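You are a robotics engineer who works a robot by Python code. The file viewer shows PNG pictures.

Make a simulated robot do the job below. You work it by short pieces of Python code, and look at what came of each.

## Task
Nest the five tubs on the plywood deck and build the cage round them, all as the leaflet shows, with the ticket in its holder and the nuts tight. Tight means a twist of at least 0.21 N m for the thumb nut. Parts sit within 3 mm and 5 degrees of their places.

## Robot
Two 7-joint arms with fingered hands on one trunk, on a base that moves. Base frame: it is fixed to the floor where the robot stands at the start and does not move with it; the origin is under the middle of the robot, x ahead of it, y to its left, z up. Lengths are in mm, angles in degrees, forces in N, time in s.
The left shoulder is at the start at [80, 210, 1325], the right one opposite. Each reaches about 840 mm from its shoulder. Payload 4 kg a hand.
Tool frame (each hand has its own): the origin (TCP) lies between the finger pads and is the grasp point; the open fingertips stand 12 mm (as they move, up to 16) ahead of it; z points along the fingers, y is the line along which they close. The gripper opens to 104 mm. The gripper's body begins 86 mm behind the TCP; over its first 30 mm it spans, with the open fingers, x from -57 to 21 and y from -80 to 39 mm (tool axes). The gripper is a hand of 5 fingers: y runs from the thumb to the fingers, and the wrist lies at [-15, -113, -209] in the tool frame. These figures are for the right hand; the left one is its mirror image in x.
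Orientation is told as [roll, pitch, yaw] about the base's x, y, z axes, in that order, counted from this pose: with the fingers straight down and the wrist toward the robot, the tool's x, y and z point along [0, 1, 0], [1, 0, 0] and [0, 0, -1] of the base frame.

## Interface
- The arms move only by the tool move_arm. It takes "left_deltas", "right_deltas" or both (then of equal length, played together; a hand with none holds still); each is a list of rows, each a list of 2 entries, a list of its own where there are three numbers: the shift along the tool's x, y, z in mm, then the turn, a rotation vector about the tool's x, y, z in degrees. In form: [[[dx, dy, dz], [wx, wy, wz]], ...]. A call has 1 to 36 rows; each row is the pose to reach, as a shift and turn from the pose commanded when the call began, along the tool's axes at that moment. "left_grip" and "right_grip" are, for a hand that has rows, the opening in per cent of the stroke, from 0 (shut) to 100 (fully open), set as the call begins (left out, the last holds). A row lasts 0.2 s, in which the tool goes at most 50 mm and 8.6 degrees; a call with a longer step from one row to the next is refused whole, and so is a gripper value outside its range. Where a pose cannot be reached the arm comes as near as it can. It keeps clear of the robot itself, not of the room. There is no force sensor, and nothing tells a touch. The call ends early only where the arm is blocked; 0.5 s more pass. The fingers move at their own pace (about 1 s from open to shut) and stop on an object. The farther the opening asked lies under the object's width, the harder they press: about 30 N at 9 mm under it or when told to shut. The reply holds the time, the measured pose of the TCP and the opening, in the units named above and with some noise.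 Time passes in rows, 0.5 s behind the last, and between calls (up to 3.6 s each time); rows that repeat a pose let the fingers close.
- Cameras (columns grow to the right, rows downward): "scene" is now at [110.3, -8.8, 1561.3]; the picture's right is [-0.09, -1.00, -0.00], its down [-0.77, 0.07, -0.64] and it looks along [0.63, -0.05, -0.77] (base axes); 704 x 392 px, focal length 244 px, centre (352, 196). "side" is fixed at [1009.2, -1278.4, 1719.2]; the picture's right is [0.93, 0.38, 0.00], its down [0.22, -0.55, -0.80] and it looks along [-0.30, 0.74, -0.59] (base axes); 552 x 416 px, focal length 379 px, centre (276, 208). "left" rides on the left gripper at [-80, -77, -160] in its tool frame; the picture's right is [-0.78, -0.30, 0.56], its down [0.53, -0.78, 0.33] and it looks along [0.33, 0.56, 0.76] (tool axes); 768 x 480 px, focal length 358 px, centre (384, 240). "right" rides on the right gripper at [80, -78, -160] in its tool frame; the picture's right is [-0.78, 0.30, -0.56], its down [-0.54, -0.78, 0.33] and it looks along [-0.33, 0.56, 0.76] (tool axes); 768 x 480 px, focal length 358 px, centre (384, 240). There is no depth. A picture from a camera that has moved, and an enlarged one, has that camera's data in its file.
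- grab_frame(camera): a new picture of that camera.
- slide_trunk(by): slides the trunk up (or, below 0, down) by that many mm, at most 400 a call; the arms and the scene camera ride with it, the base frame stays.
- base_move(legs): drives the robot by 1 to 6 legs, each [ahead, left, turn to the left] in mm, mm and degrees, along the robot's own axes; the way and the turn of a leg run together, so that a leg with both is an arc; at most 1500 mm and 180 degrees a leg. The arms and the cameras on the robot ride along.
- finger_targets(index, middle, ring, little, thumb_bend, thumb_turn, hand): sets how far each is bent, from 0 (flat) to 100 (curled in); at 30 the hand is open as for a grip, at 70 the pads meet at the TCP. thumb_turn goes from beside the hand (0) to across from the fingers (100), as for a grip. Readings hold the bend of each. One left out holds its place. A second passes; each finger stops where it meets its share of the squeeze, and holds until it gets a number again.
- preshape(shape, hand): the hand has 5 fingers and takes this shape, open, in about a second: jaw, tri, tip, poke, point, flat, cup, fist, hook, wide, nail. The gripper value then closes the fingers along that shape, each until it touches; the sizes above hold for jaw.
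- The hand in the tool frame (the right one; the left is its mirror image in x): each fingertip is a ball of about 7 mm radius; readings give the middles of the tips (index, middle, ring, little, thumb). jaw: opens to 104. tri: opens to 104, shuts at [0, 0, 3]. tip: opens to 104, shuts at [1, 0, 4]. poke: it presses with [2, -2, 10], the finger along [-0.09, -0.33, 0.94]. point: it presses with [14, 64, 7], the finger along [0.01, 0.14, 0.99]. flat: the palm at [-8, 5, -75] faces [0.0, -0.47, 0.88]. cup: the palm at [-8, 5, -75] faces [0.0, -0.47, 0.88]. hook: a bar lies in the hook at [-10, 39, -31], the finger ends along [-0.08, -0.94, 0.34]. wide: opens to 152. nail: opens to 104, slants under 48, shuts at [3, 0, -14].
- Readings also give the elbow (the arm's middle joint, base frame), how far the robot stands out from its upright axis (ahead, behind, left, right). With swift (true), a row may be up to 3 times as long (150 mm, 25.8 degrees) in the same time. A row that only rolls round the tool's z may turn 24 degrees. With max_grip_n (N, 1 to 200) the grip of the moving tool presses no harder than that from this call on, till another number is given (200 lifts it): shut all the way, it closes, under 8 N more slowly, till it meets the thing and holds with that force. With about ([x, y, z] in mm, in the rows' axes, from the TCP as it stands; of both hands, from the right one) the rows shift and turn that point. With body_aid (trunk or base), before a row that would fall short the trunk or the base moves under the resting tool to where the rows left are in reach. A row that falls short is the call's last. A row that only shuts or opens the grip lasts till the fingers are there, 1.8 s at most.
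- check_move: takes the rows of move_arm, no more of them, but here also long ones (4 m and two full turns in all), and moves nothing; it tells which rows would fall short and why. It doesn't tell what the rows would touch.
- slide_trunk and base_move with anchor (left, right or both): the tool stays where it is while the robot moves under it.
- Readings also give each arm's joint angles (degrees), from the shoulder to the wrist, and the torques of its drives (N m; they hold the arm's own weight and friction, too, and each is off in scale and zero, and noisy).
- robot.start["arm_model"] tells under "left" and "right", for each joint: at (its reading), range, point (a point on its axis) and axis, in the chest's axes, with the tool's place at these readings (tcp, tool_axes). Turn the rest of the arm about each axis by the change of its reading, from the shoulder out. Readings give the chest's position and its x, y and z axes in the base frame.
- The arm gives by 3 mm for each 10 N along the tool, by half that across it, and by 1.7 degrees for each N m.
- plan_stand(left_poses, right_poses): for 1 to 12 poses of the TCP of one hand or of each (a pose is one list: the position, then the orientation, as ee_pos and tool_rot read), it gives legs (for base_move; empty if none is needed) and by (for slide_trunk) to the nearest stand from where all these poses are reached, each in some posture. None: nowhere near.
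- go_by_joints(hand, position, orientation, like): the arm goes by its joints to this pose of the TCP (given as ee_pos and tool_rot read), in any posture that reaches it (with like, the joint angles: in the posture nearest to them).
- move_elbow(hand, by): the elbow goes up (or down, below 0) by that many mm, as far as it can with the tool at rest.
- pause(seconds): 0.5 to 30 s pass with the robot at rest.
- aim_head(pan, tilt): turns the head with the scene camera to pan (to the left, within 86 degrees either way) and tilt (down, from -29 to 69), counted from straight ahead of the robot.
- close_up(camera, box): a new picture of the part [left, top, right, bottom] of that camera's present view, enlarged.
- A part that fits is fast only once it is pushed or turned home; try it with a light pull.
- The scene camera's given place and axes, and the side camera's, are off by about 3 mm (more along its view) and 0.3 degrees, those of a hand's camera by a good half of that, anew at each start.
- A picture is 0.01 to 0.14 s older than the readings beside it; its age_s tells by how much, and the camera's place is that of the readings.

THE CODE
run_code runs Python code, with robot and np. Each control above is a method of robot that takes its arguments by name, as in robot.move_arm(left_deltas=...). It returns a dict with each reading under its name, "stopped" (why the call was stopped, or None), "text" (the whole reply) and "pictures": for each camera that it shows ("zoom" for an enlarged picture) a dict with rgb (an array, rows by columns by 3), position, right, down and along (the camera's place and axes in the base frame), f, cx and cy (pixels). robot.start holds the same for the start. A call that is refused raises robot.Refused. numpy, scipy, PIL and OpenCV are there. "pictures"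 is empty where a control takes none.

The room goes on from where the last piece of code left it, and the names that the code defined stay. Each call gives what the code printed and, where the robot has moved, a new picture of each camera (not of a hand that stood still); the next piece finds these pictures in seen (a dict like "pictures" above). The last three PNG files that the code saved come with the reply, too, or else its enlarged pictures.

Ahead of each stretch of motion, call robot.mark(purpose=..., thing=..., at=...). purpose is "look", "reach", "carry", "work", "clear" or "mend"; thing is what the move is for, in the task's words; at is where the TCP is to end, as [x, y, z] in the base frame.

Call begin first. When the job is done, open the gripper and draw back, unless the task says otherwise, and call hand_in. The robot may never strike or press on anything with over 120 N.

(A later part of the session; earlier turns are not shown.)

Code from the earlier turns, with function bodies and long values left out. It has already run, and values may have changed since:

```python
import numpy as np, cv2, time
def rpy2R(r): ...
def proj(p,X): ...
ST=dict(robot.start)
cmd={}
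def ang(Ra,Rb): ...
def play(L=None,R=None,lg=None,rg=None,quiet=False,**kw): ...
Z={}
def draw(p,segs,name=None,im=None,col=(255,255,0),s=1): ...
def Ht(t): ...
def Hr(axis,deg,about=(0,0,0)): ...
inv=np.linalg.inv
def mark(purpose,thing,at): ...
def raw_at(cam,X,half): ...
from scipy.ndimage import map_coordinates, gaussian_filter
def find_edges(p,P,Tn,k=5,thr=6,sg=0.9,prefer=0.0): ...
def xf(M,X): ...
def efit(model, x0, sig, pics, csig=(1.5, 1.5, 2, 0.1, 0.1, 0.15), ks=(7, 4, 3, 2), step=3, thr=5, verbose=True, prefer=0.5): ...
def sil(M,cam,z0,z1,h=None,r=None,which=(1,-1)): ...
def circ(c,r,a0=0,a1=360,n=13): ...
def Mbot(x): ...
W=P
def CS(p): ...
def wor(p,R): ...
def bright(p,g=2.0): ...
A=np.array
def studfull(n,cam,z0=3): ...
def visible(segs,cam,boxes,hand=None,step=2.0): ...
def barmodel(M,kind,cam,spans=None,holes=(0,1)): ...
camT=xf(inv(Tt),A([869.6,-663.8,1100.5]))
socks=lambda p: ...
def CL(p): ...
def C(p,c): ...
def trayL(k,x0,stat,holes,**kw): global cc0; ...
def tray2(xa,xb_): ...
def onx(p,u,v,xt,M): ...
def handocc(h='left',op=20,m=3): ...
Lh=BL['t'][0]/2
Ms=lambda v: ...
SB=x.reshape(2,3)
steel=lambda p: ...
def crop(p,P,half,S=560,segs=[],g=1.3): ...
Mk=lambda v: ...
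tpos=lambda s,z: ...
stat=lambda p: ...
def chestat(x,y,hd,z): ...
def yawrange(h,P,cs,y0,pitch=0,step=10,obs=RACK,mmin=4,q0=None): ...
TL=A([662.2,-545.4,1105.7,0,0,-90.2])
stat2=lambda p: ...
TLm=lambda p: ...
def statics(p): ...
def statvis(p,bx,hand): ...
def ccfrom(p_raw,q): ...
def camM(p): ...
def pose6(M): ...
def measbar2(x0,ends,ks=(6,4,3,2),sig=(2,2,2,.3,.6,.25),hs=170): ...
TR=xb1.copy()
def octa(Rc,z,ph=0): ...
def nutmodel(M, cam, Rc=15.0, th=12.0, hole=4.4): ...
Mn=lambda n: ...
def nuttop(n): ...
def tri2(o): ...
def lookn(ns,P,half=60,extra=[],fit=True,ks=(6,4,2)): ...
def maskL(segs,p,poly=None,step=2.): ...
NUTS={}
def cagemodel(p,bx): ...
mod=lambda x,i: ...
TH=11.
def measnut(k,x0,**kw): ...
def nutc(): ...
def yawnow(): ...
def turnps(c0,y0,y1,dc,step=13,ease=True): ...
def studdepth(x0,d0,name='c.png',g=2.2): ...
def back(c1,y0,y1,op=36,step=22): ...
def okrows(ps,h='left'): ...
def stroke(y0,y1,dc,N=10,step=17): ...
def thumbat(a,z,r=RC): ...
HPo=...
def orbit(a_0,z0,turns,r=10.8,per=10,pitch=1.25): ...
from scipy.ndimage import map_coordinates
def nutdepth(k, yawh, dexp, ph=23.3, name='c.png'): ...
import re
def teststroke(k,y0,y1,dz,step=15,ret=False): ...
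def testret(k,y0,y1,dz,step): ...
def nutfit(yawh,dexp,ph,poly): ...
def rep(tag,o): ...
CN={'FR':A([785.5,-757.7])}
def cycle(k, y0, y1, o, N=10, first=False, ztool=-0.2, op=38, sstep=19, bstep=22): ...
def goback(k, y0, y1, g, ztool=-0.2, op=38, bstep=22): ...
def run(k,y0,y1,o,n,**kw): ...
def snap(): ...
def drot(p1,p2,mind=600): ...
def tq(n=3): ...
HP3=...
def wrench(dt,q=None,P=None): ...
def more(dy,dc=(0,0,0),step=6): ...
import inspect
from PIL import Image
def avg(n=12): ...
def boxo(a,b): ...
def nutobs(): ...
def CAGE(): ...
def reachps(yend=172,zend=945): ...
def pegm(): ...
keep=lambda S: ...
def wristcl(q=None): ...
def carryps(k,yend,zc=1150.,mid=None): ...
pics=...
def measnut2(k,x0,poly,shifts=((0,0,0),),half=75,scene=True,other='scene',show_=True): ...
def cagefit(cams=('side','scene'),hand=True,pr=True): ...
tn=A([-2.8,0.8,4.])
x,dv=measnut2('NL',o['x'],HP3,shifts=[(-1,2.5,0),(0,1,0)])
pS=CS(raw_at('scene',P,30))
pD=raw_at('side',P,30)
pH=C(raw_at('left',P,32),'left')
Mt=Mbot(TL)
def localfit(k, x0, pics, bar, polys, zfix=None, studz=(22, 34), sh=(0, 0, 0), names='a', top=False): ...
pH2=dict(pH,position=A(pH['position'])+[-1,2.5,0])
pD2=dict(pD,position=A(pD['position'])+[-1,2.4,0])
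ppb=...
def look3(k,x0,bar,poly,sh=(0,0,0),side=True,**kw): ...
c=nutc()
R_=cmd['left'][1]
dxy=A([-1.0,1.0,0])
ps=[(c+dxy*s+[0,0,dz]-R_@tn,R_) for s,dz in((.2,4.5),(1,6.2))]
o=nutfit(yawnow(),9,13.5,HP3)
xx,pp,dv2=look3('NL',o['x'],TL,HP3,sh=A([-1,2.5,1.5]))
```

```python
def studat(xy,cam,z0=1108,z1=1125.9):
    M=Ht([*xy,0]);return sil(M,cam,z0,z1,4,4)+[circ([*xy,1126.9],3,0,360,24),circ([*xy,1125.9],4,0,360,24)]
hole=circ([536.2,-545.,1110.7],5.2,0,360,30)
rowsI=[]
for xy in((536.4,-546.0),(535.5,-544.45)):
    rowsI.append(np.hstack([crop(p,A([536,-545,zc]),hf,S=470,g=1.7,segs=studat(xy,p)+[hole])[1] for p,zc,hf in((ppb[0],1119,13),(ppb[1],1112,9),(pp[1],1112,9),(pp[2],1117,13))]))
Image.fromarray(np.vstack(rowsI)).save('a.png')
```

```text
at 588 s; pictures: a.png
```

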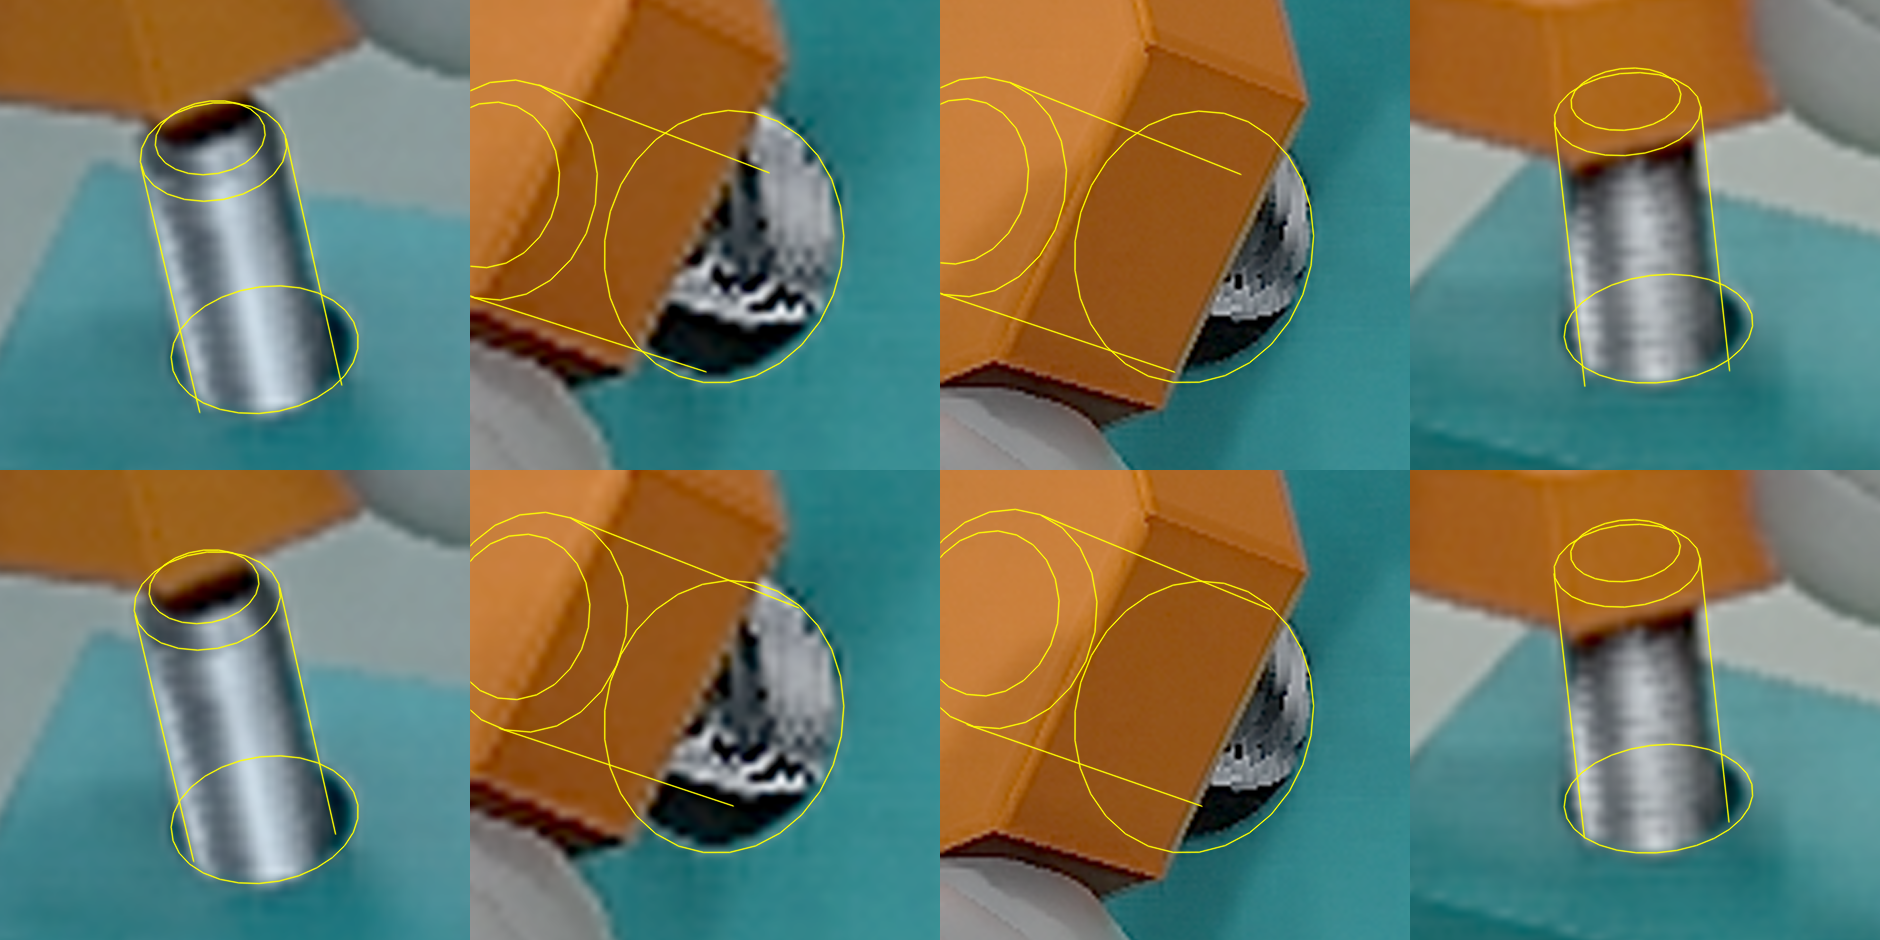

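```python
c=nutc();R_=cmd['left'][1];dxy=A([0.7,-0.3,0])
ps=[(c+dxy*s+[0,0,dz]-R_@tn,R_) for s,dz in((1,0),(1,-1.6),(1,-3.2),(1,-4.8))]
r=play(L=ps);print(ST['left_fingertips'],ST['left_joint torques'])
o=nutfit(yawnow(),9,13.5,HP3);rep('grip',o);print(o['x'].round(1))
xx,pp,dv2=look3('NL',o['x'],TL,HP3,sh=A([-1,2.5,1.5]));print('hub',xf(Mbot(xx[:6]),A([0,0,-15.])).round(2))
```

```text
left pos [534.3, -550.5, 1136.2] rot [0.1, -0.1, -172.0] w 21.1 | cmd [ 534.9 -550.7 1134.8] [   0.    0. -172.] q [31.9, 99.9, -117.6, 57.4, 85.5, -96.0, 130.1] elbow [482.0, -801.2, 1441.8]
[[-8.6, 18.4, 2.7], [9.2, 14.8, 3.3], [25.0, -4.9, -66.5], [37.0, -4.5, -70.1], [-0.2, -18.0, 3.2]] [-0.66, 15.5, 2.18, -1.24, -0.62, -0.52, -0.06]
 grip d 9.00 ph 14.6 fit 0.44 in-tool [-3.4, 0.6, -0.3] [-8.6, 18.4, 2.7] [-0.2, -18.0, 3.2] q7 -0.06 defl [-0.6, 0.2, 1.4] 589.1
[ 537.8 -545.7 1138.2    0.4   -0.7 -157.4]
n [753, 213, 576] of [960, 257, 822] med px 0.18 cam [[0.23, -2.6, 1.59, -0.07, -0.04, 0.1], [-0.08, -0.61, 1.45, -0.02, -0.02, -0.15], [-0.67, -1.35, 0.71, -0.04, -0.06, 0.06]]
stud [-0.4 -0.2] [0.5 0.8] hub - stud top [-0.8  2.3 -3. ] axis [0.5 0.4]
hub [ 535.5 -543.7 1124. ]
at 589 s; pictures: scene, left, side, a.png
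```

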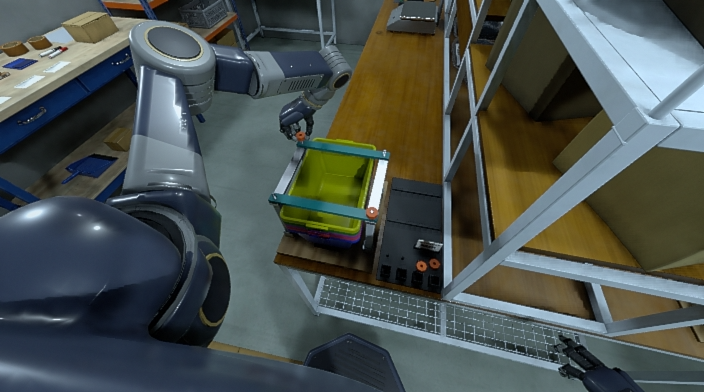

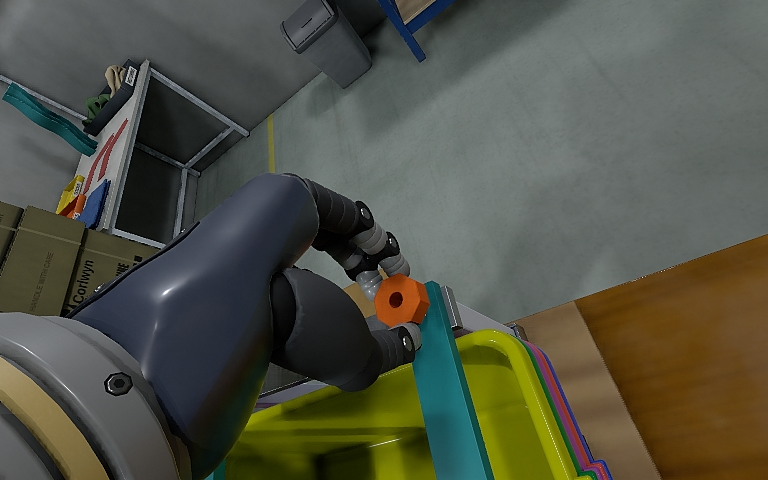

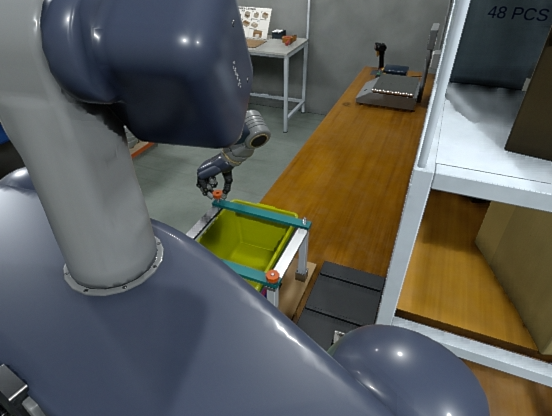

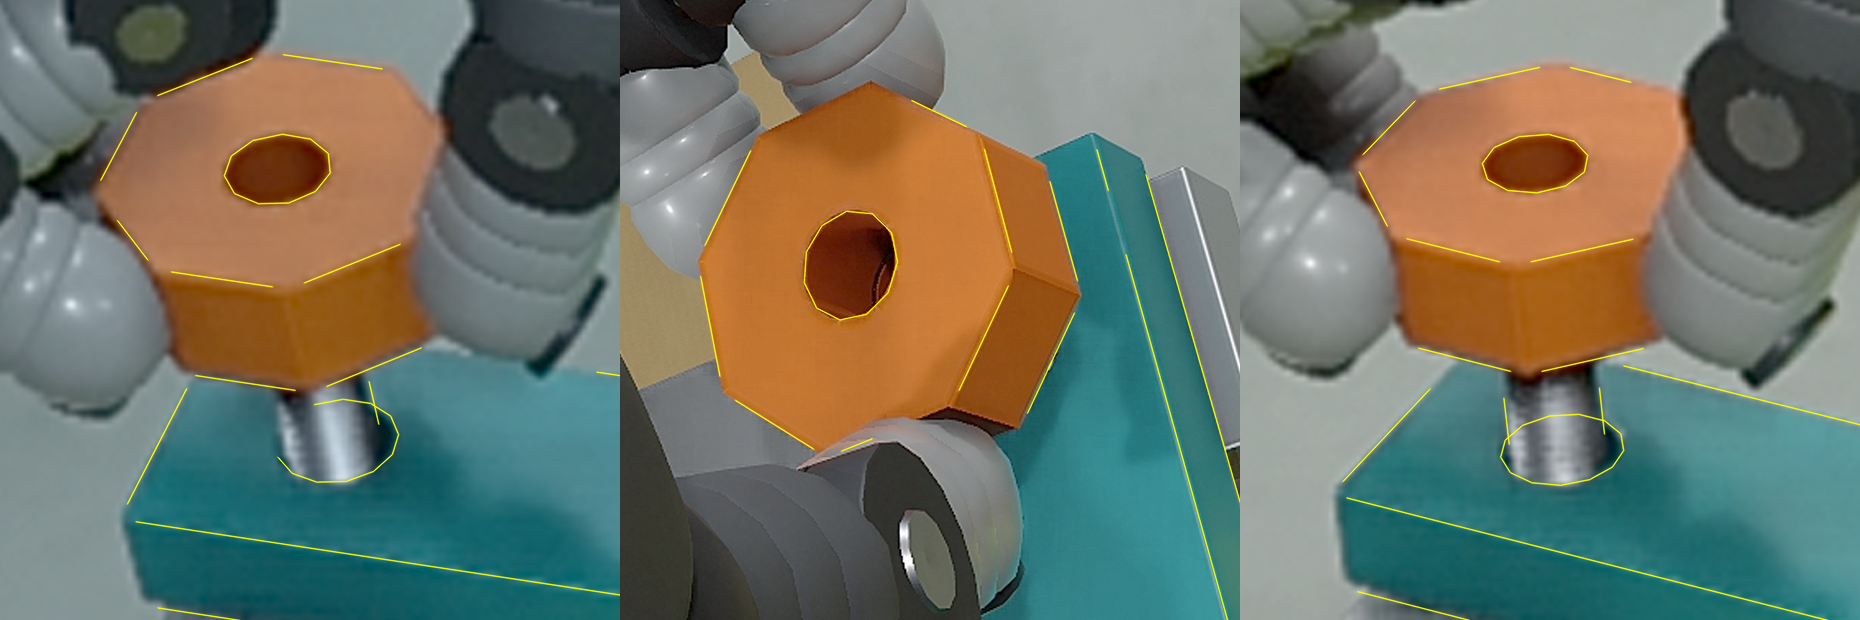

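```python
tn=A([-3.2,0.6,4.]);c=nutc();R_=cmd['left'][1];CN['NL']=c[:2]+[-.3,.8];print(CN)
mark('work','thumb nut',c+[0,0,-7])
ps=[(c+[0,0,dz]-R_@tn,R_) for dz in(-3,-6,-8.7,-10.6)]
r=play(L=ps,quiet=True);o=nutfit(yawnow(),3.7,14,HP3);rep('down',o);print(ST['left_joint torques']);im0=o['im']
if o['d']<4.6 and abs(o['t'][2])<3:
    c=nutc();ps=turnps(c,188,15,[*(CN['NL']-c[:2]),-.6],step=14)
    if okrows(ps):
        r=play(L=ps,quiet=True);g=nutfit(15,3.2,14,HP3);rep('grip',g);Image.fromarray(np.hstack([im0,g['im']])).save('a.png')
else: Image.fromarray(im0).save('a.png')
```

```text
{'FR': array([ 785.5, -757.7]), 'NL': array([ 533.5, -546.8])}
 down d 3.78 ph 14.7 fit 0.40 in-tool [-3.3, 0.5, -0.8] [-8.6, 18.4, 2.7] [1.4, -17.6, 2.8] q7 -0.08 defl [0.9, -0.8, 3.4] 590.1
[-0.35, 13.57, 1.71, -1.17, -0.36, -0.22, -0.08]
 grip d 2.24 ph 14.9 fit 0.42 in-tool [-3.5, 1.1, -1.7] [-8.6, 18.4, 2.7] [1.4, -17.6, 2.8] q7 -0.11 defl [0.4, -1.0, 1.9] 593.4
at 593 s; pictures: scene, left, side, a.png
```

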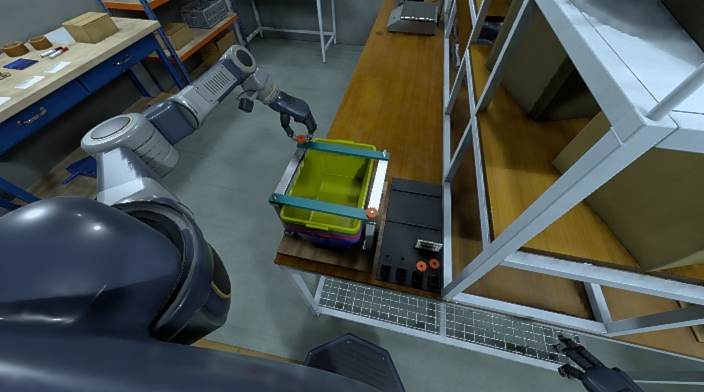

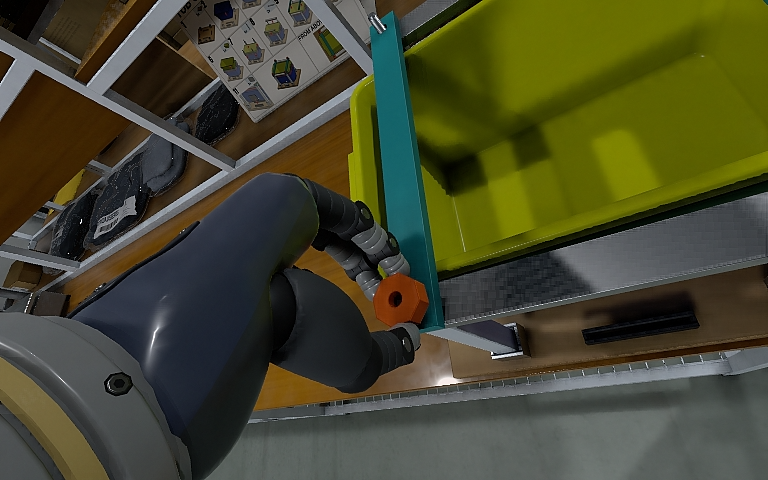

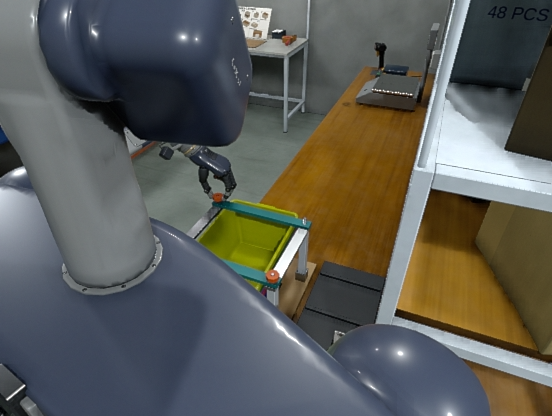

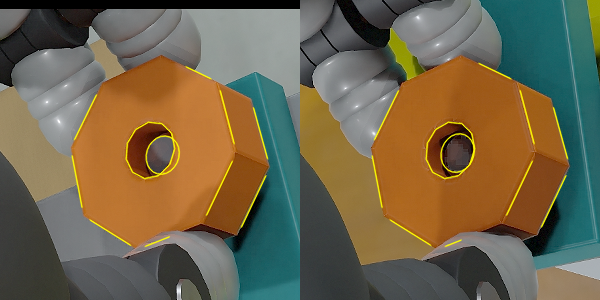

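```python
T3=A([-0.3,0.5,4.])
def ret3(y1,y0,g,dz,op=42,gain=1.):
    global tn
    R_=cmd['left'][1];c1=cmd['left'][0]+R_@A([g['t'][0]*gain+tn[0]*(1-gain),g['t'][1]*gain+tn[1]*(1-gain),4.])+[0,0,dz];tn=T3.copy();c0=nutc()
    ps=[cmd['left']]+turnps(c0,y1,y0,c1-c0,step=22)
    if not okrows(ps): return None
    r=play(L=ps,lg=op,quiet=True)
    if r['stopped']: return None
    o=nutfit(y0,g['d'],(g['ph']+y1-y0)%45,HPo);rep('open',o);return o
def st3(k,y0,y1,o,N=10,step=19):
    dz=-1.25*abs(y1-y0)/360;c0=nutc();mark('work','thumb nut',c0+[0,0,4])
    r=stroke(y0,y1,[CN[k][0]-c0[0],CN[k][1]-c0[1],dz],N=N,step=step)
    if r is None or r['stopped']: print('stroke failed');return None
    g=nutfit(y1,o['d']+dz,o['ph'],HP3);rep('grip',g);return g
o=ret3(15,187.4,g,2.4);print(o['x'].round(1),nutc());Image.fromarray(o['im']).save('a.png')
```

```text
open d 3.12 ph 22.5 fit 0.33 in-tool [0.9, 1.6, -1.0] [-9.4, 29.2, 4.0] [0.5, -29.7, 2.6] q7 0.02 defl [0.5, -0.7, -0.1] 597.1
[ 537.1 -547.6 1129.8    0.9   -0.7  209.9] [ 534.1 -546.9 1122. ]
at 597 s; pictures: scene, left, side, a.png
```

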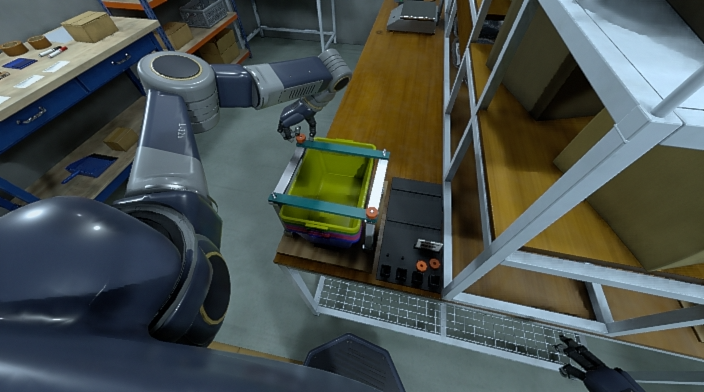

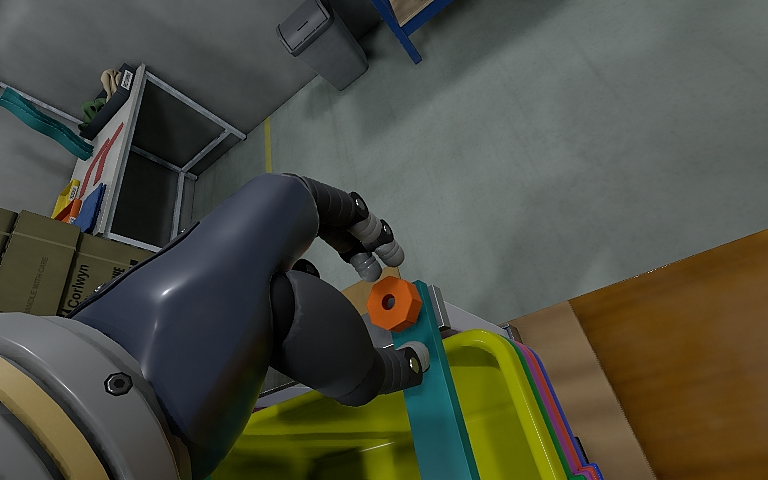

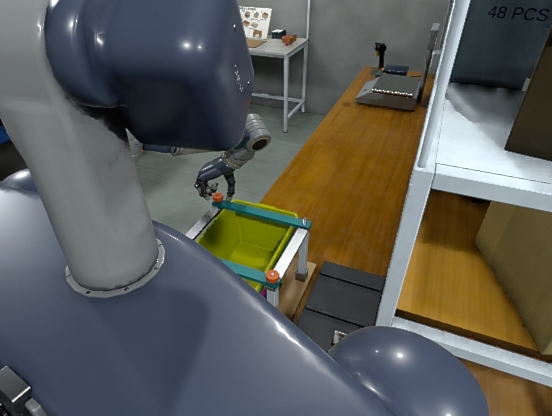

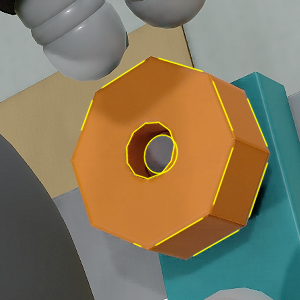

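```python
BIAS={'NL':A([-0.3,-1.4,0])};CN['NL']=A([533.5,-545.9])
def st3(k,y0,y1,o,N=10,step=19,zt=-0.4,dz=None):
    dz=-1.25*abs(y1-y0)/360 if dz is None else dz;R_=cmd['left'][1];e=A([o['t'][0]-tn[0],o['t'][1]-tn[1],o['t'][2]-zt])*A([.8,.8,.5]);c0=nutc()+R_@np.clip(e,-3,3);mark('work','thumb nut',c0+[0,0,4])
    ps=[(c0-R_@tn,R_)]+turnps(c0,y0,y1,[CN[k][0]-c0[0],CN[k][1]-c0[1],dz],step=step)
    if not okrows(ps): return None
    r=play(L=ps,lg=0,max_grip_n=N,quiet=True)
    if r['stopped']: return None
    g=nutfit(y1,o['d']+dz,o['ph'],HP3);rep('grip',g);return g
def ret3(k,y1,y0,g,op=42):
    R_=cmd['left'][1];c0=nutc();c1=c0+R_@A([g['t'][0]-tn[0],g['t'][1]-tn[1],0])*.7+BIAS.get(k,0)*abs(y0-y1)/180
    ps=[cmd['left']]+turnps(c0,y1,y0,c1-c0,step=22)
    if not okrows(ps): return None
    r=play(L=ps,lg=op,quiet=True)
    if r['stopped']: return None
    o=nutfit(y0,g['d'],(g['ph']+y1-y0)%45,HPo);rep('open',o);return o
def run3(k,span,o,n,yr):
    ims=[];g=None
    for i in range(n):
        y0=yawnow();y0+=360*round((yr-y0)/360);y1=y0-span;g=st3(k,y0,y1,o)
        if g is None: o=None;break
        ims.append(g['im']);lag=(g['ph']-o['ph']+22.5)%45-22.5
        if abs(lag)>6 or abs(g['t'][0])>3.2: print('nut lags',round(lag,1));o=None;break
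        dexp=o['d']-1.25*span/360;g['d']=dexp;yb=y0+np.clip(g['ph']-22.5,-6,6);yb+=0 if abs(yb-yr)<12 else np.sign(yr-yb)*3
        o=ret3(k,y1,yb,g)
        if o is None: break
        ims.append(o['im'])
        if o['d']>dexp+.35: print('no advance');break
        if abs(o['t'][0])>3.2 or abs(o['t'][1])>4 or abs(o['ph']-22.5)>7: print('off centre');break
    if ims: Image.fromarray(np.hstack(ims[-6:])).save('a.png')
    return o,g
o,g=run3('NL',180,o,2,187)
```

```text
grip d 3.66 ph 12.7 fit 1.69 in-tool [3.8, 2.4, -5.4] [-8.9, 17.8, 4.6] [0.0, -19.5, 3.4] q7 -0.05 defl [1.7, -1.9, 0.7] 600.1
nut lags -9.8
at 600 s; pictures: scene, left, side, a.png
```

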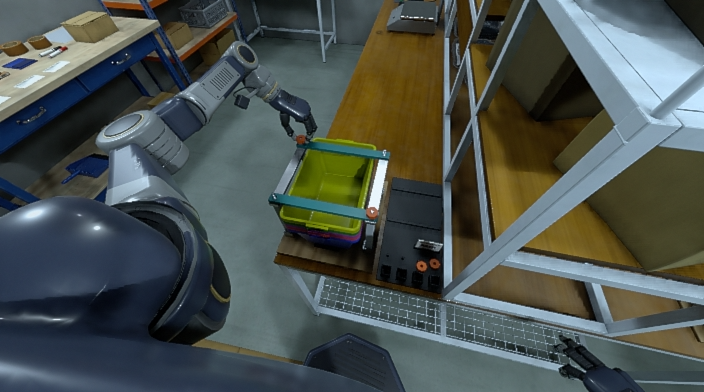

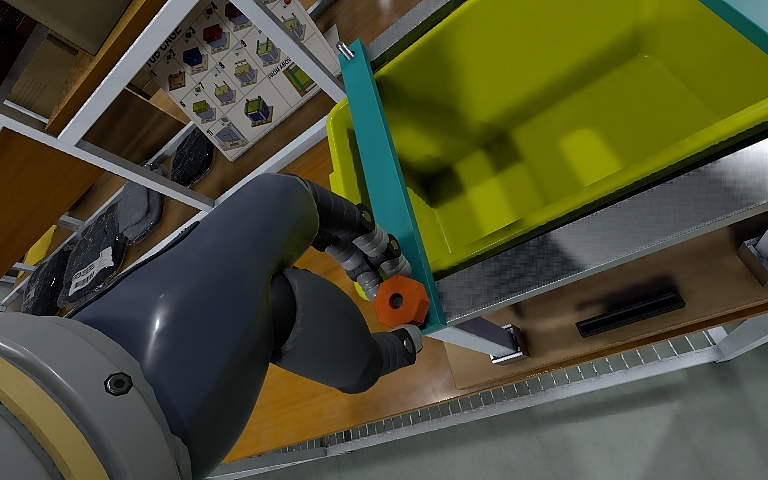

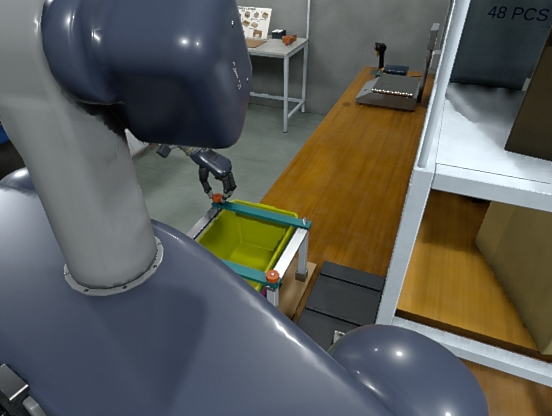

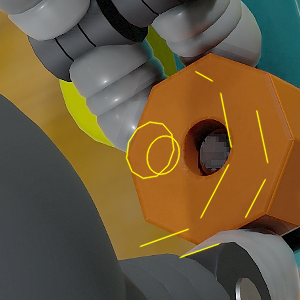

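```python
def nutfit(yawh,dexp,ph,poly,win=.9):
    Mh=wor(*cmd['left']);P=xf(Mh,tn)+[0,0,4.];p=C(raw_at('left',P,24),'left');Rt=rpy2R(ST['left_tool_rot'])
    rgb=p['rgb'].astype(float);starts=[]
    for ratio in(1.9,1.6):
        m=((rgb[...,0]>ratio*rgb[...,1])&(rgb[...,1]>1.05*rgb[...,2])&(rgb[...,0]>22)).astype('uint8')
        m=cv2.morphologyEx(m,cv2.MORPH_OPEN,np.ones((5,5),'uint8'));n_,lab,st_,cen=cv2.connectedComponentsWithStats(m)
        if n_>1: starts.append(np.nonzero(lab==1+np.argmax(st_[1:,4])))
    P0=p['position']+Rt@(A([tn[0],tn[1],-.6])-camT);cands=[]
    for dp in(0,-15,15):
        for s in starts+[None,(-2.5,0),(2.5,0)]:
            x0=np.r_[P0,0,0,yawh+ph+dp]
            if isinstance(s,tuple) and np.isscalar(s[0]): x0[:3]+=Rt@[s[0],s[1],0]
            elif s is not None:
                ys,xs=s;U=proj(p,xf(Mbot(x0),np.vstack([octa(15,0),octa(15,-TH)])));dd=(P0-p['position'])@p['along']/p['f']
                if abs((xs.max()-xs.min())/(np.ptp(U[:,0]))-1)>.15: continue
                sh=A([(xs.min()+xs.max())/2-(U[:,0].min()+U[:,0].max())/2,ys.min()-U[:,1].min()])
                if np.linalg.norm(sh)*dd>9: continue
                v=dd*(sh[0]*A(p['right'])+sh[1]*A(p['down']));l=(P0-p['position']);x0[:3]+=v-l*v[2]/l[2]
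            cands.append(x0)
    best=None
    for x0 in cands:
        M=Mbot(x0);loc=[xf(inv(M),S) for S in maskL(nutmodel(M,p,th=TH)[:-1 if dexp<.8 else None],p,poly,step=.7)]
        x,pp,sd=efit(lambda x,i:[xf(Mbot(x),S) for S in loc],x0,[2,2,1.5,1,1,8],[p],csig=(.01,)*6,ks=(12,8,4,2),step=.7,verbose=False)
        Pp=np.vstack([np.linspace(*xf(Mbot(x),S[[0,-1]]),8) for S in loc if len(S)==2]);Tn=np.vstack([np.tile(Mbot(x)[:3,:3]@(S[-1]-S[0])/np.linalg.norm(S[-1]-S[0]),(8,1)) for S in loc if len(S)==2])
        e,nr,ok=find_edges(pp[0],Pp,Tn,k=3,thr=5);sc=np.mean(np.where(ok,np.minimum(abs(((proj(p,Pp)-e)*nr).sum(1)),2),2))
        if best is None or sc<best[0]: best=(sc,x,loc)
        if sc<.5: break
    sc,x,loc=best;M=Mbot(x);g=gaussian_filter(255*(p['rgb']/255.)**(1/2.),(1,1,0));ds=np.arange(dexp-win,dexp+win,.04);S_=[]
    cl=xf(inv(M),A(p['position']));a0=np.degrees(np.arctan2(cl[1],cl[0]))
    for d in ds:
        a=[proj(p,xf(M,circ([0,0,-d],r_,*((a0+110,a0+250) if dexp>1.2 else (0,360)),48))) for r_ in(2.82,3.18)]
        v=[np.stack([map_coordinates(g[...,c],[u[:,1]-.5,u[:,0]-.5],order=1) for c in range(3)],1) for u in a]
        S_.append(np.mean(np.minimum(np.linalg.norm(v[0]-v[1],axis=1),50)))
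    d=ds[int(np.argmax(S_))]
    im=crop(p,x[:3],23,S=300,g=1.7,segs=[xf(M,S) for S in loc]+[xf(M,circ([0,0,-d],3,0,360,24))])[1]
    return dict(d=d,ph=(x[5]-yawh)%45,sc=sc,t=Rt.T@(x[:3]-p['position'])+camT,im=im,x=x)
g=nutfit(yawnow(),2.5,22.5,HP3);rep('grip',g);print(g['x'].round(1),nutc());Image.fromarray(g['im']).save('c.png');cagefit(('side',))
```

```text
grip d 2.72 ph 20.6 fit 0.35 in-tool [-3.5, -0.3, -1.4] [-8.9, 17.8, 4.6] [0.0, -19.5, 3.4] q7 -0.05 defl [1.7, -1.9, 0.7] 600.1
[ 534.6 -548.6 1128.6    1.    -1.2   28. ] [ 533.5 -545.9 1121.7]
n [545] of [1300] med px 0.41 cam [[0.0, -0.0, -0.0, 0.01, -0.0, 0.0]]
cage shift [ 0.7 -3.   0.1] [0.2 0.3 0.1] {'NL': [0.4, -3.3], 'NR': [0.9, -3.3], 'FL': [0.4, -2.7], 'FR': [0.9, -2.7]}
at 600 s; pictures: c.png, a.png
```

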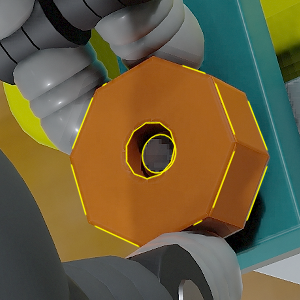

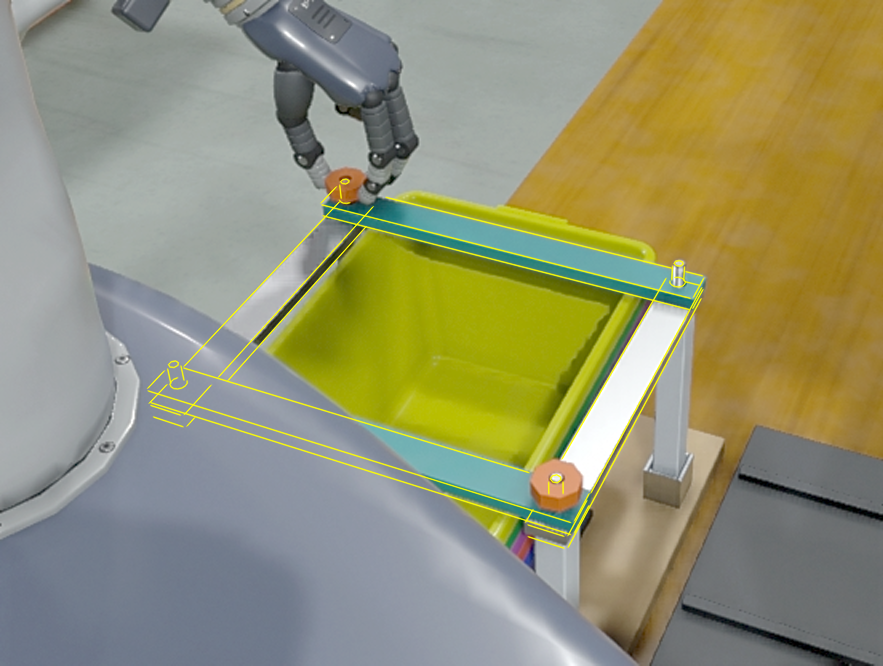

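```python
def studfit(cams=('side',),keys=('FL','FR','NL','NR'),pr=True):
    # local place of the teal bar ends in the fixed camera
    out={}
    for k in keys:
        bar=TL if k[1]=='L' else TR;p=raw_at('side',W[k]-[0,0,15],45);nh=(np.zeros((1,3)),A([0.]))
        bx=[(Ht([*W[k][:2],1119.5]),(15,15,9) if k in NUTS or k==CUR else (4,4,8))]
        L=[]
        for S in barmodel(Mbot(bar),'t',p):
            S=A(S)
            if len(S)==2 and np.linalg.norm(S[1]-S[0])>100:
                u=(S[1]-S[0])/np.linalg.norm(S[1]-S[0]);a=S[0] if np.linalg.norm(S[0,:2]-W[k][:2])<60 else S[1];u=u if a is S[0] or np.allclose(a,S[0]) else -u;L.append(A([a,a+u*70]))
            elif np.linalg.norm(S.mean(0)[:2]-W[k][:2])<40 and len(S)==2: L.append(S)
        L=visible(L,p,bx,handocc(op=30,m=3))
        x,pp,sd=efit(lambda x,i:[S+[x[0],x[1],0] for S in L],[0.5,-1.5],[3,3],[p],csig=(.001,)*6,ks=(9,5,3,2),step=1,verbose=False)
        out[k]=(x,crop(p,W[k]-[0,0,12],40,S=400,segs=[S+[x[0],x[1],0] for S in L],g=1.5)[1])
    if pr: print('bar ends',{k:v[0].round(1).tolist() for k,v in out.items()})
    return np.hstack([v[1] for v in out.values()])
CUR='NL';i1=studfit(keys=('NL','FL','FR'));t1=A(ST['left_joint torques']);s1=snap()
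r=play(L=[cmd['left']]*2,lg=42,quiet=True);t2=A(ST['left_joint torques']);wrench(t1-t2);print(drot(snap(),s1))
o=nutfit(yawnow(),2.6,20.6,HPo);rep('open',o);print(o['x'].round(1));i2=studfit(keys=('NL','FL','FR'));Image.fromarray(np.vstack([i1,i2])).save('a.png')
```

```text
bar ends {'NL': [3.4, -4.3], 'FL': [1.8, -3.4], 'FR': [1.1, -1.6]}
F [-1.1 -1.4  1.9] Mz -0.111 +- 0.072 res [ 1.4 -1.1  1.3  1.1 -0.   0.2 -0.1]
(array([ 0.1, -0.1, -0.1,  0.3,  0.2, -0. ]), 306)
 open d 2.86 ph 20.8 fit 0.30 in-tool [-2.8, 0.8, -0.5] [-8.7, 28.6, 5.2] [-0.2, -30.1, 3.2] q7 -0.03 defl [0.3, -0.9, 0.7] 601.8
[ 536.3 -548.5 1129.6    0.8   -0.9   28.2]
bar ends {'NL': [3.5, -3.6], 'FL': [2.0, -3.3], 'FR': [1.1, -1.5]}
at 602 s; pictures: scene, left, side, a.png
```

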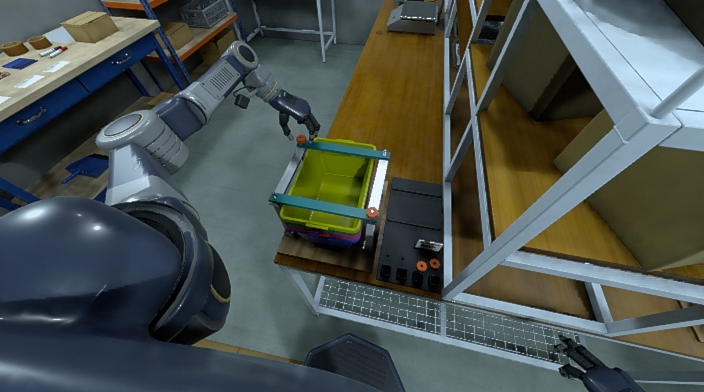

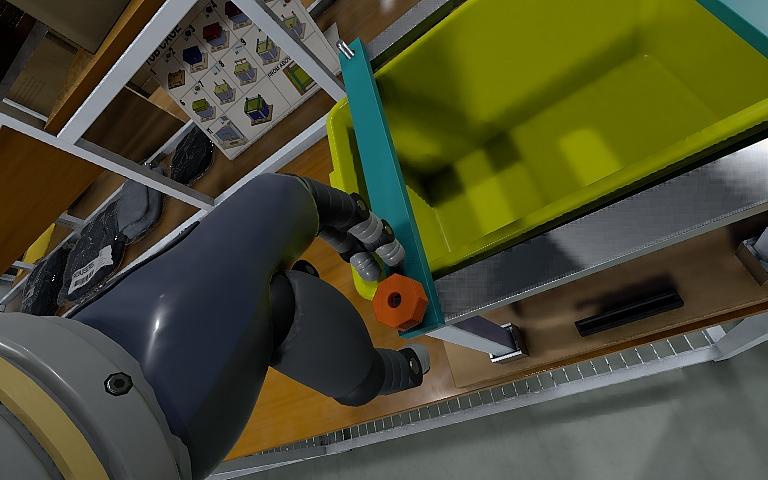

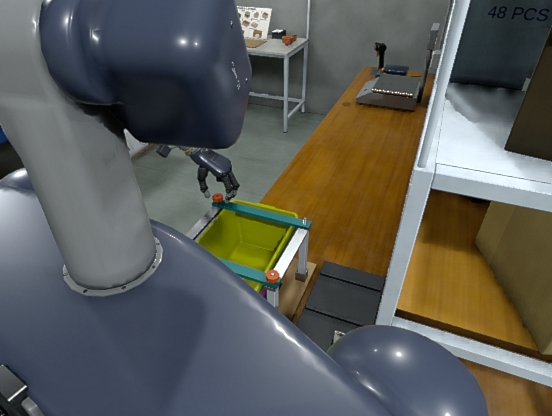

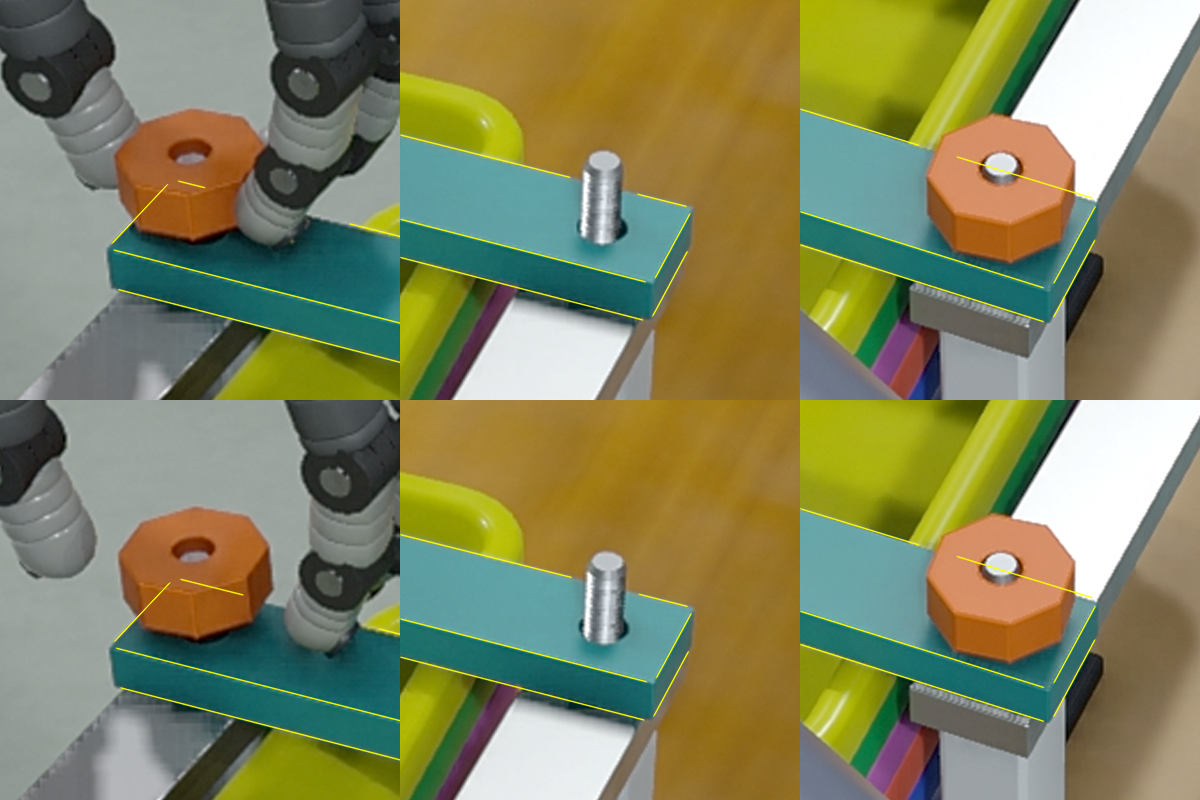

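```python
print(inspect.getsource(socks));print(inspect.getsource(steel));print(SB)
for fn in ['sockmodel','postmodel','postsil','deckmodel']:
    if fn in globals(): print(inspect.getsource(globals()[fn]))
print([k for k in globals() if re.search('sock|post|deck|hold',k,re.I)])
pH=C(raw_at('left',[536,-620,985],125),'left')
draw(bright(pH,1.7),socks(pH)+steel(pH)+barmodel(Mbot(TL),'t',pH),'a.png',s=2)
```

```text
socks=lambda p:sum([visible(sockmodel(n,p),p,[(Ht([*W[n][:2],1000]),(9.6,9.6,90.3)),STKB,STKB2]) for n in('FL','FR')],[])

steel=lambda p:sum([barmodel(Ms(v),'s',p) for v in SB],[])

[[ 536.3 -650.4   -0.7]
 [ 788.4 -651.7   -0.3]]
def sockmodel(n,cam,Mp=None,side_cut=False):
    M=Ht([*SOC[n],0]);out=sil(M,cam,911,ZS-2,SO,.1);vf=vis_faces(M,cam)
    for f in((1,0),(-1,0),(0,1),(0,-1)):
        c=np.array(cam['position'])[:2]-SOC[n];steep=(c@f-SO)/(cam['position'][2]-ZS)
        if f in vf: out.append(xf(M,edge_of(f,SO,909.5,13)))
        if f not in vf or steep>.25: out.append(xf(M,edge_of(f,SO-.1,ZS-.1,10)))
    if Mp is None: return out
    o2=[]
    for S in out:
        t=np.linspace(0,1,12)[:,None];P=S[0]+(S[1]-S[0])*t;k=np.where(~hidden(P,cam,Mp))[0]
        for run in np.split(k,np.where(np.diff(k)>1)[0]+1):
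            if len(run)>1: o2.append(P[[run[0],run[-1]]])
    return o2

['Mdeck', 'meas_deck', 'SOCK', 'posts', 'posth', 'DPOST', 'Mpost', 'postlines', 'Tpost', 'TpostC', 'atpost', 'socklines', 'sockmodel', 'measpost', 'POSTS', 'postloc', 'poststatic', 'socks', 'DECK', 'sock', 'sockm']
at 602 s; pictures: a.png
```

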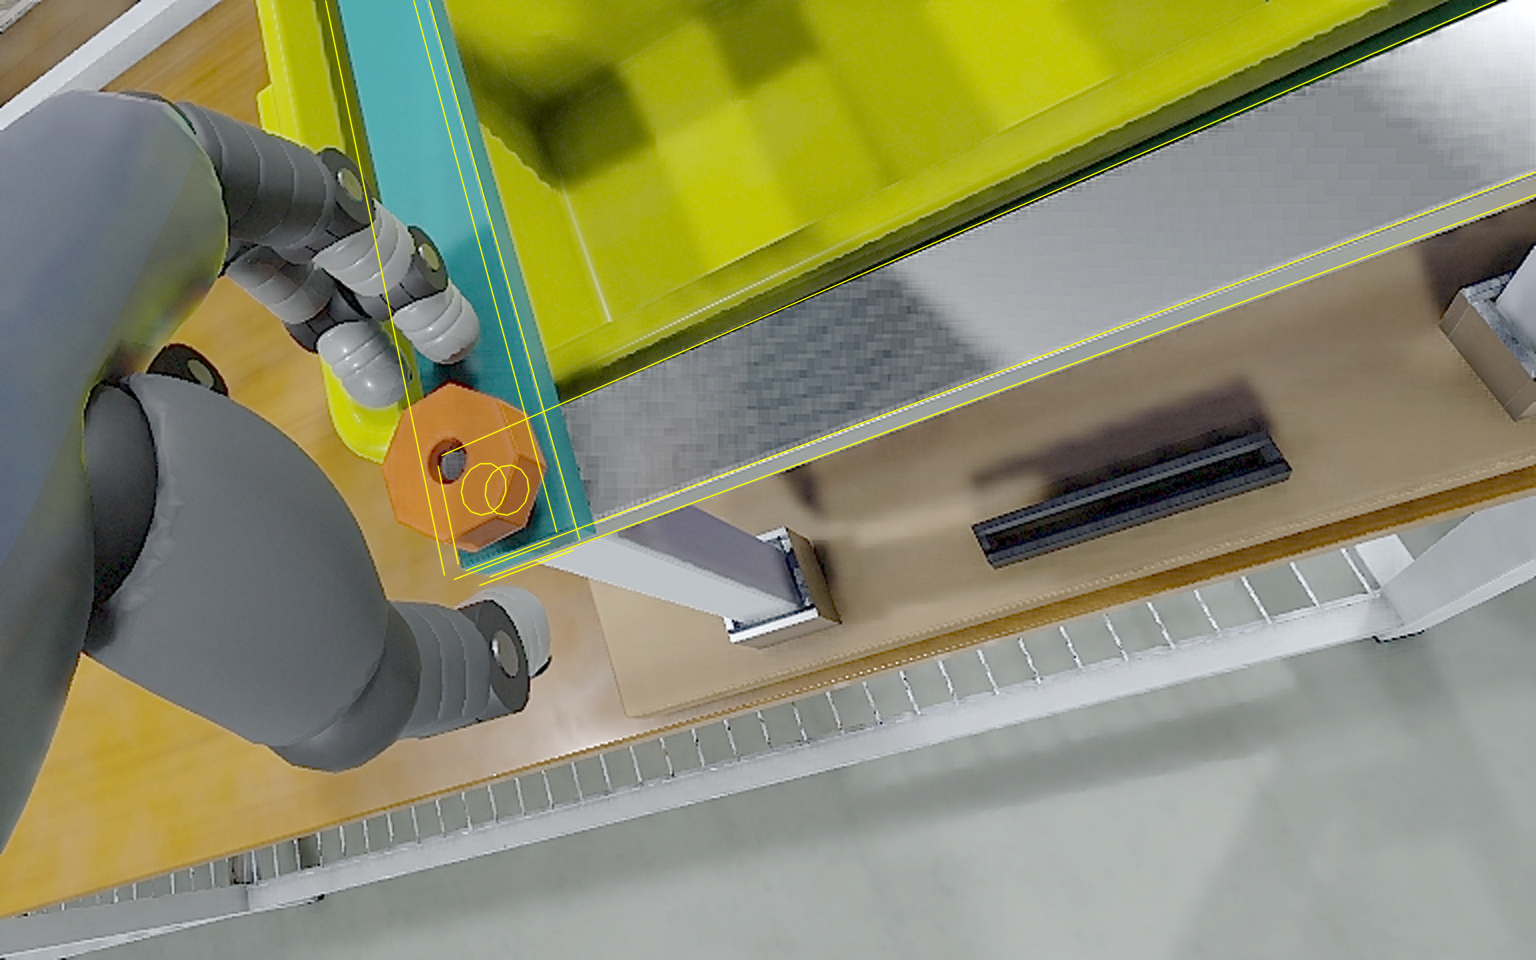

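```python
Z['holder1']=pH
T3=A([-3.2,0.3,4.]);CN['NL']=A([533.6,-544.7]);BIAS['NL']=A([-.6,-.5,0])
def rollps(c0,y0,y1,dc,step,start,line=False):
    for s in np.arange(step,5,-.5):
        ps=turnps(c0,y0,y1,dc,step=s)
        if line:
            n=len(ps);ps=[(start[0]+(ps[-1][0]-start[0])*(i+1)/n,R) for i,(p,R) in enumerate(ps)]
        q=[start]+ps
        if all(ang(a[1],b[1])<=8.5 or (np.linalg.norm(a[0]-b[0])<=.97 and ang(a[1],b[1])<23.5) for a,b in zip(q[:-1],q[1:])): return ps
def st3(k,y0,y1,o,N=10,step=19,zt=-0.5,dz=None):
    dz=-1.25*abs(y1-y0)/360 if dz is None else dz;R_=cmd['left'][1];e=A([o['t'][0]-tn[0],o['t'][1]-tn[1],o['t'][2]-zt])*A([.8,.8,.5]);c0=nutc()+R_@np.clip(e,-3,3);mark('work','thumb nut',c0+[0,0,4])
    s0=(c0-R_@tn,R_);ps=[s0]+rollps(c0,y0,y1,[CN[k][0]-c0[0],CN[k][1]-c0[1],dz],step,s0)
    if not okrows(ps): return None
    r=play(L=ps,lg=0,max_grip_n=N,quiet=True)
    if r['stopped']: return None
    g=nutfit(y1,o['d']+dz,o['ph'],HP3);rep('grip',g);return g
def ret3(k,y1,y0,g,op=42,hold=True):
    R_=cmd['left'][1];c0=nutc();c1=c0+R_@A([g['t'][0]-tn[0],g['t'][1]-tn[1],0])*.7+BIAS.get(k,0)*abs(y0-y1)/180
    ps=[cmd['left']]*hold+rollps(c0,y1,y0,c1-c0,22,cmd['left'],line=True)
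    if not okrows(ps): return None
    r=play(L=ps,lg=op,quiet=True)
    if r['stopped']: return None
    o=nutfit(y0,g['d'],(g['ph']+y1-y0)%45,HPo);rep('open',o);return o
def run3(k,span,o,n,yr,ph0=20.):
    ims=[];g=None
    for i in range(n):
        y0=yawnow();y0+=360*round((yr-y0)/360);y1=y0-span;g=st3(k,y0,y1,o)
        if g is None: o=None;break
        ims.append(g['im']);lag=(g['ph']-o['ph']+22.5)%45-22.5
        if abs(lag)>7 or abs(g['t'][0]-tn[0])>3.6 or g['sc']>.9: print('nut lags',round(lag,1));o=None;break
        dexp=o['d']-1.25*span/360;g['d']=dexp;yb=y0+np.clip(g['ph']-ph0,-6,6);yb+=0 if abs(yb-yr)<10 else np.sign(yr-yb)*3
        o=ret3(k,y1,yb,g)
        if o is None: break
        ims.append(o['im'])
        if o['d']>dexp+.35: print('no advance');break
        if abs(o['t'][0]-tn[0])>3 or abs(o['t'][1]-tn[1])>4 or abs(o['ph']-ph0)>8: print('off centre');break
    if ims: Image.fromarray(np.hstack(ims[-6:])).save('a.png')
    return o,g
tn=T3.copy();o['d']=2.55;o=ret3('NL',7.4,188,o,hold=False)
o,g=run3('NL',180,o,2,187);Image.fromarray(studfit(keys=('NL','FL','FR'))).save('b.png')
```

```text
open d 2.77 ph 20.0 fit 0.32 in-tool [-2.5, 0.9, -1.4] [-8.2, 27.4, 4.7] [-0.2, -30.1, 3.2] q7 -0.03 defl [0.6, -1.6, 0.0] 605.2
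 grip d 2.25 ph 34.7 fit 0.48 in-tool [-7.2, -0.6, -1.5] [-9.8, 18.1, 3.8] [0.0, -18.9, 2.9] q7 -0.05 defl [1.0, 0.6, 0.1] 609.9
nut lags 14.8
bar ends {'NL': [3.2, -3.6], 'FL': [1.6, -3.2], 'FR': [1.1, -1.6]}
at 610 s; pictures: scene, left, side, a.png, b.png
```

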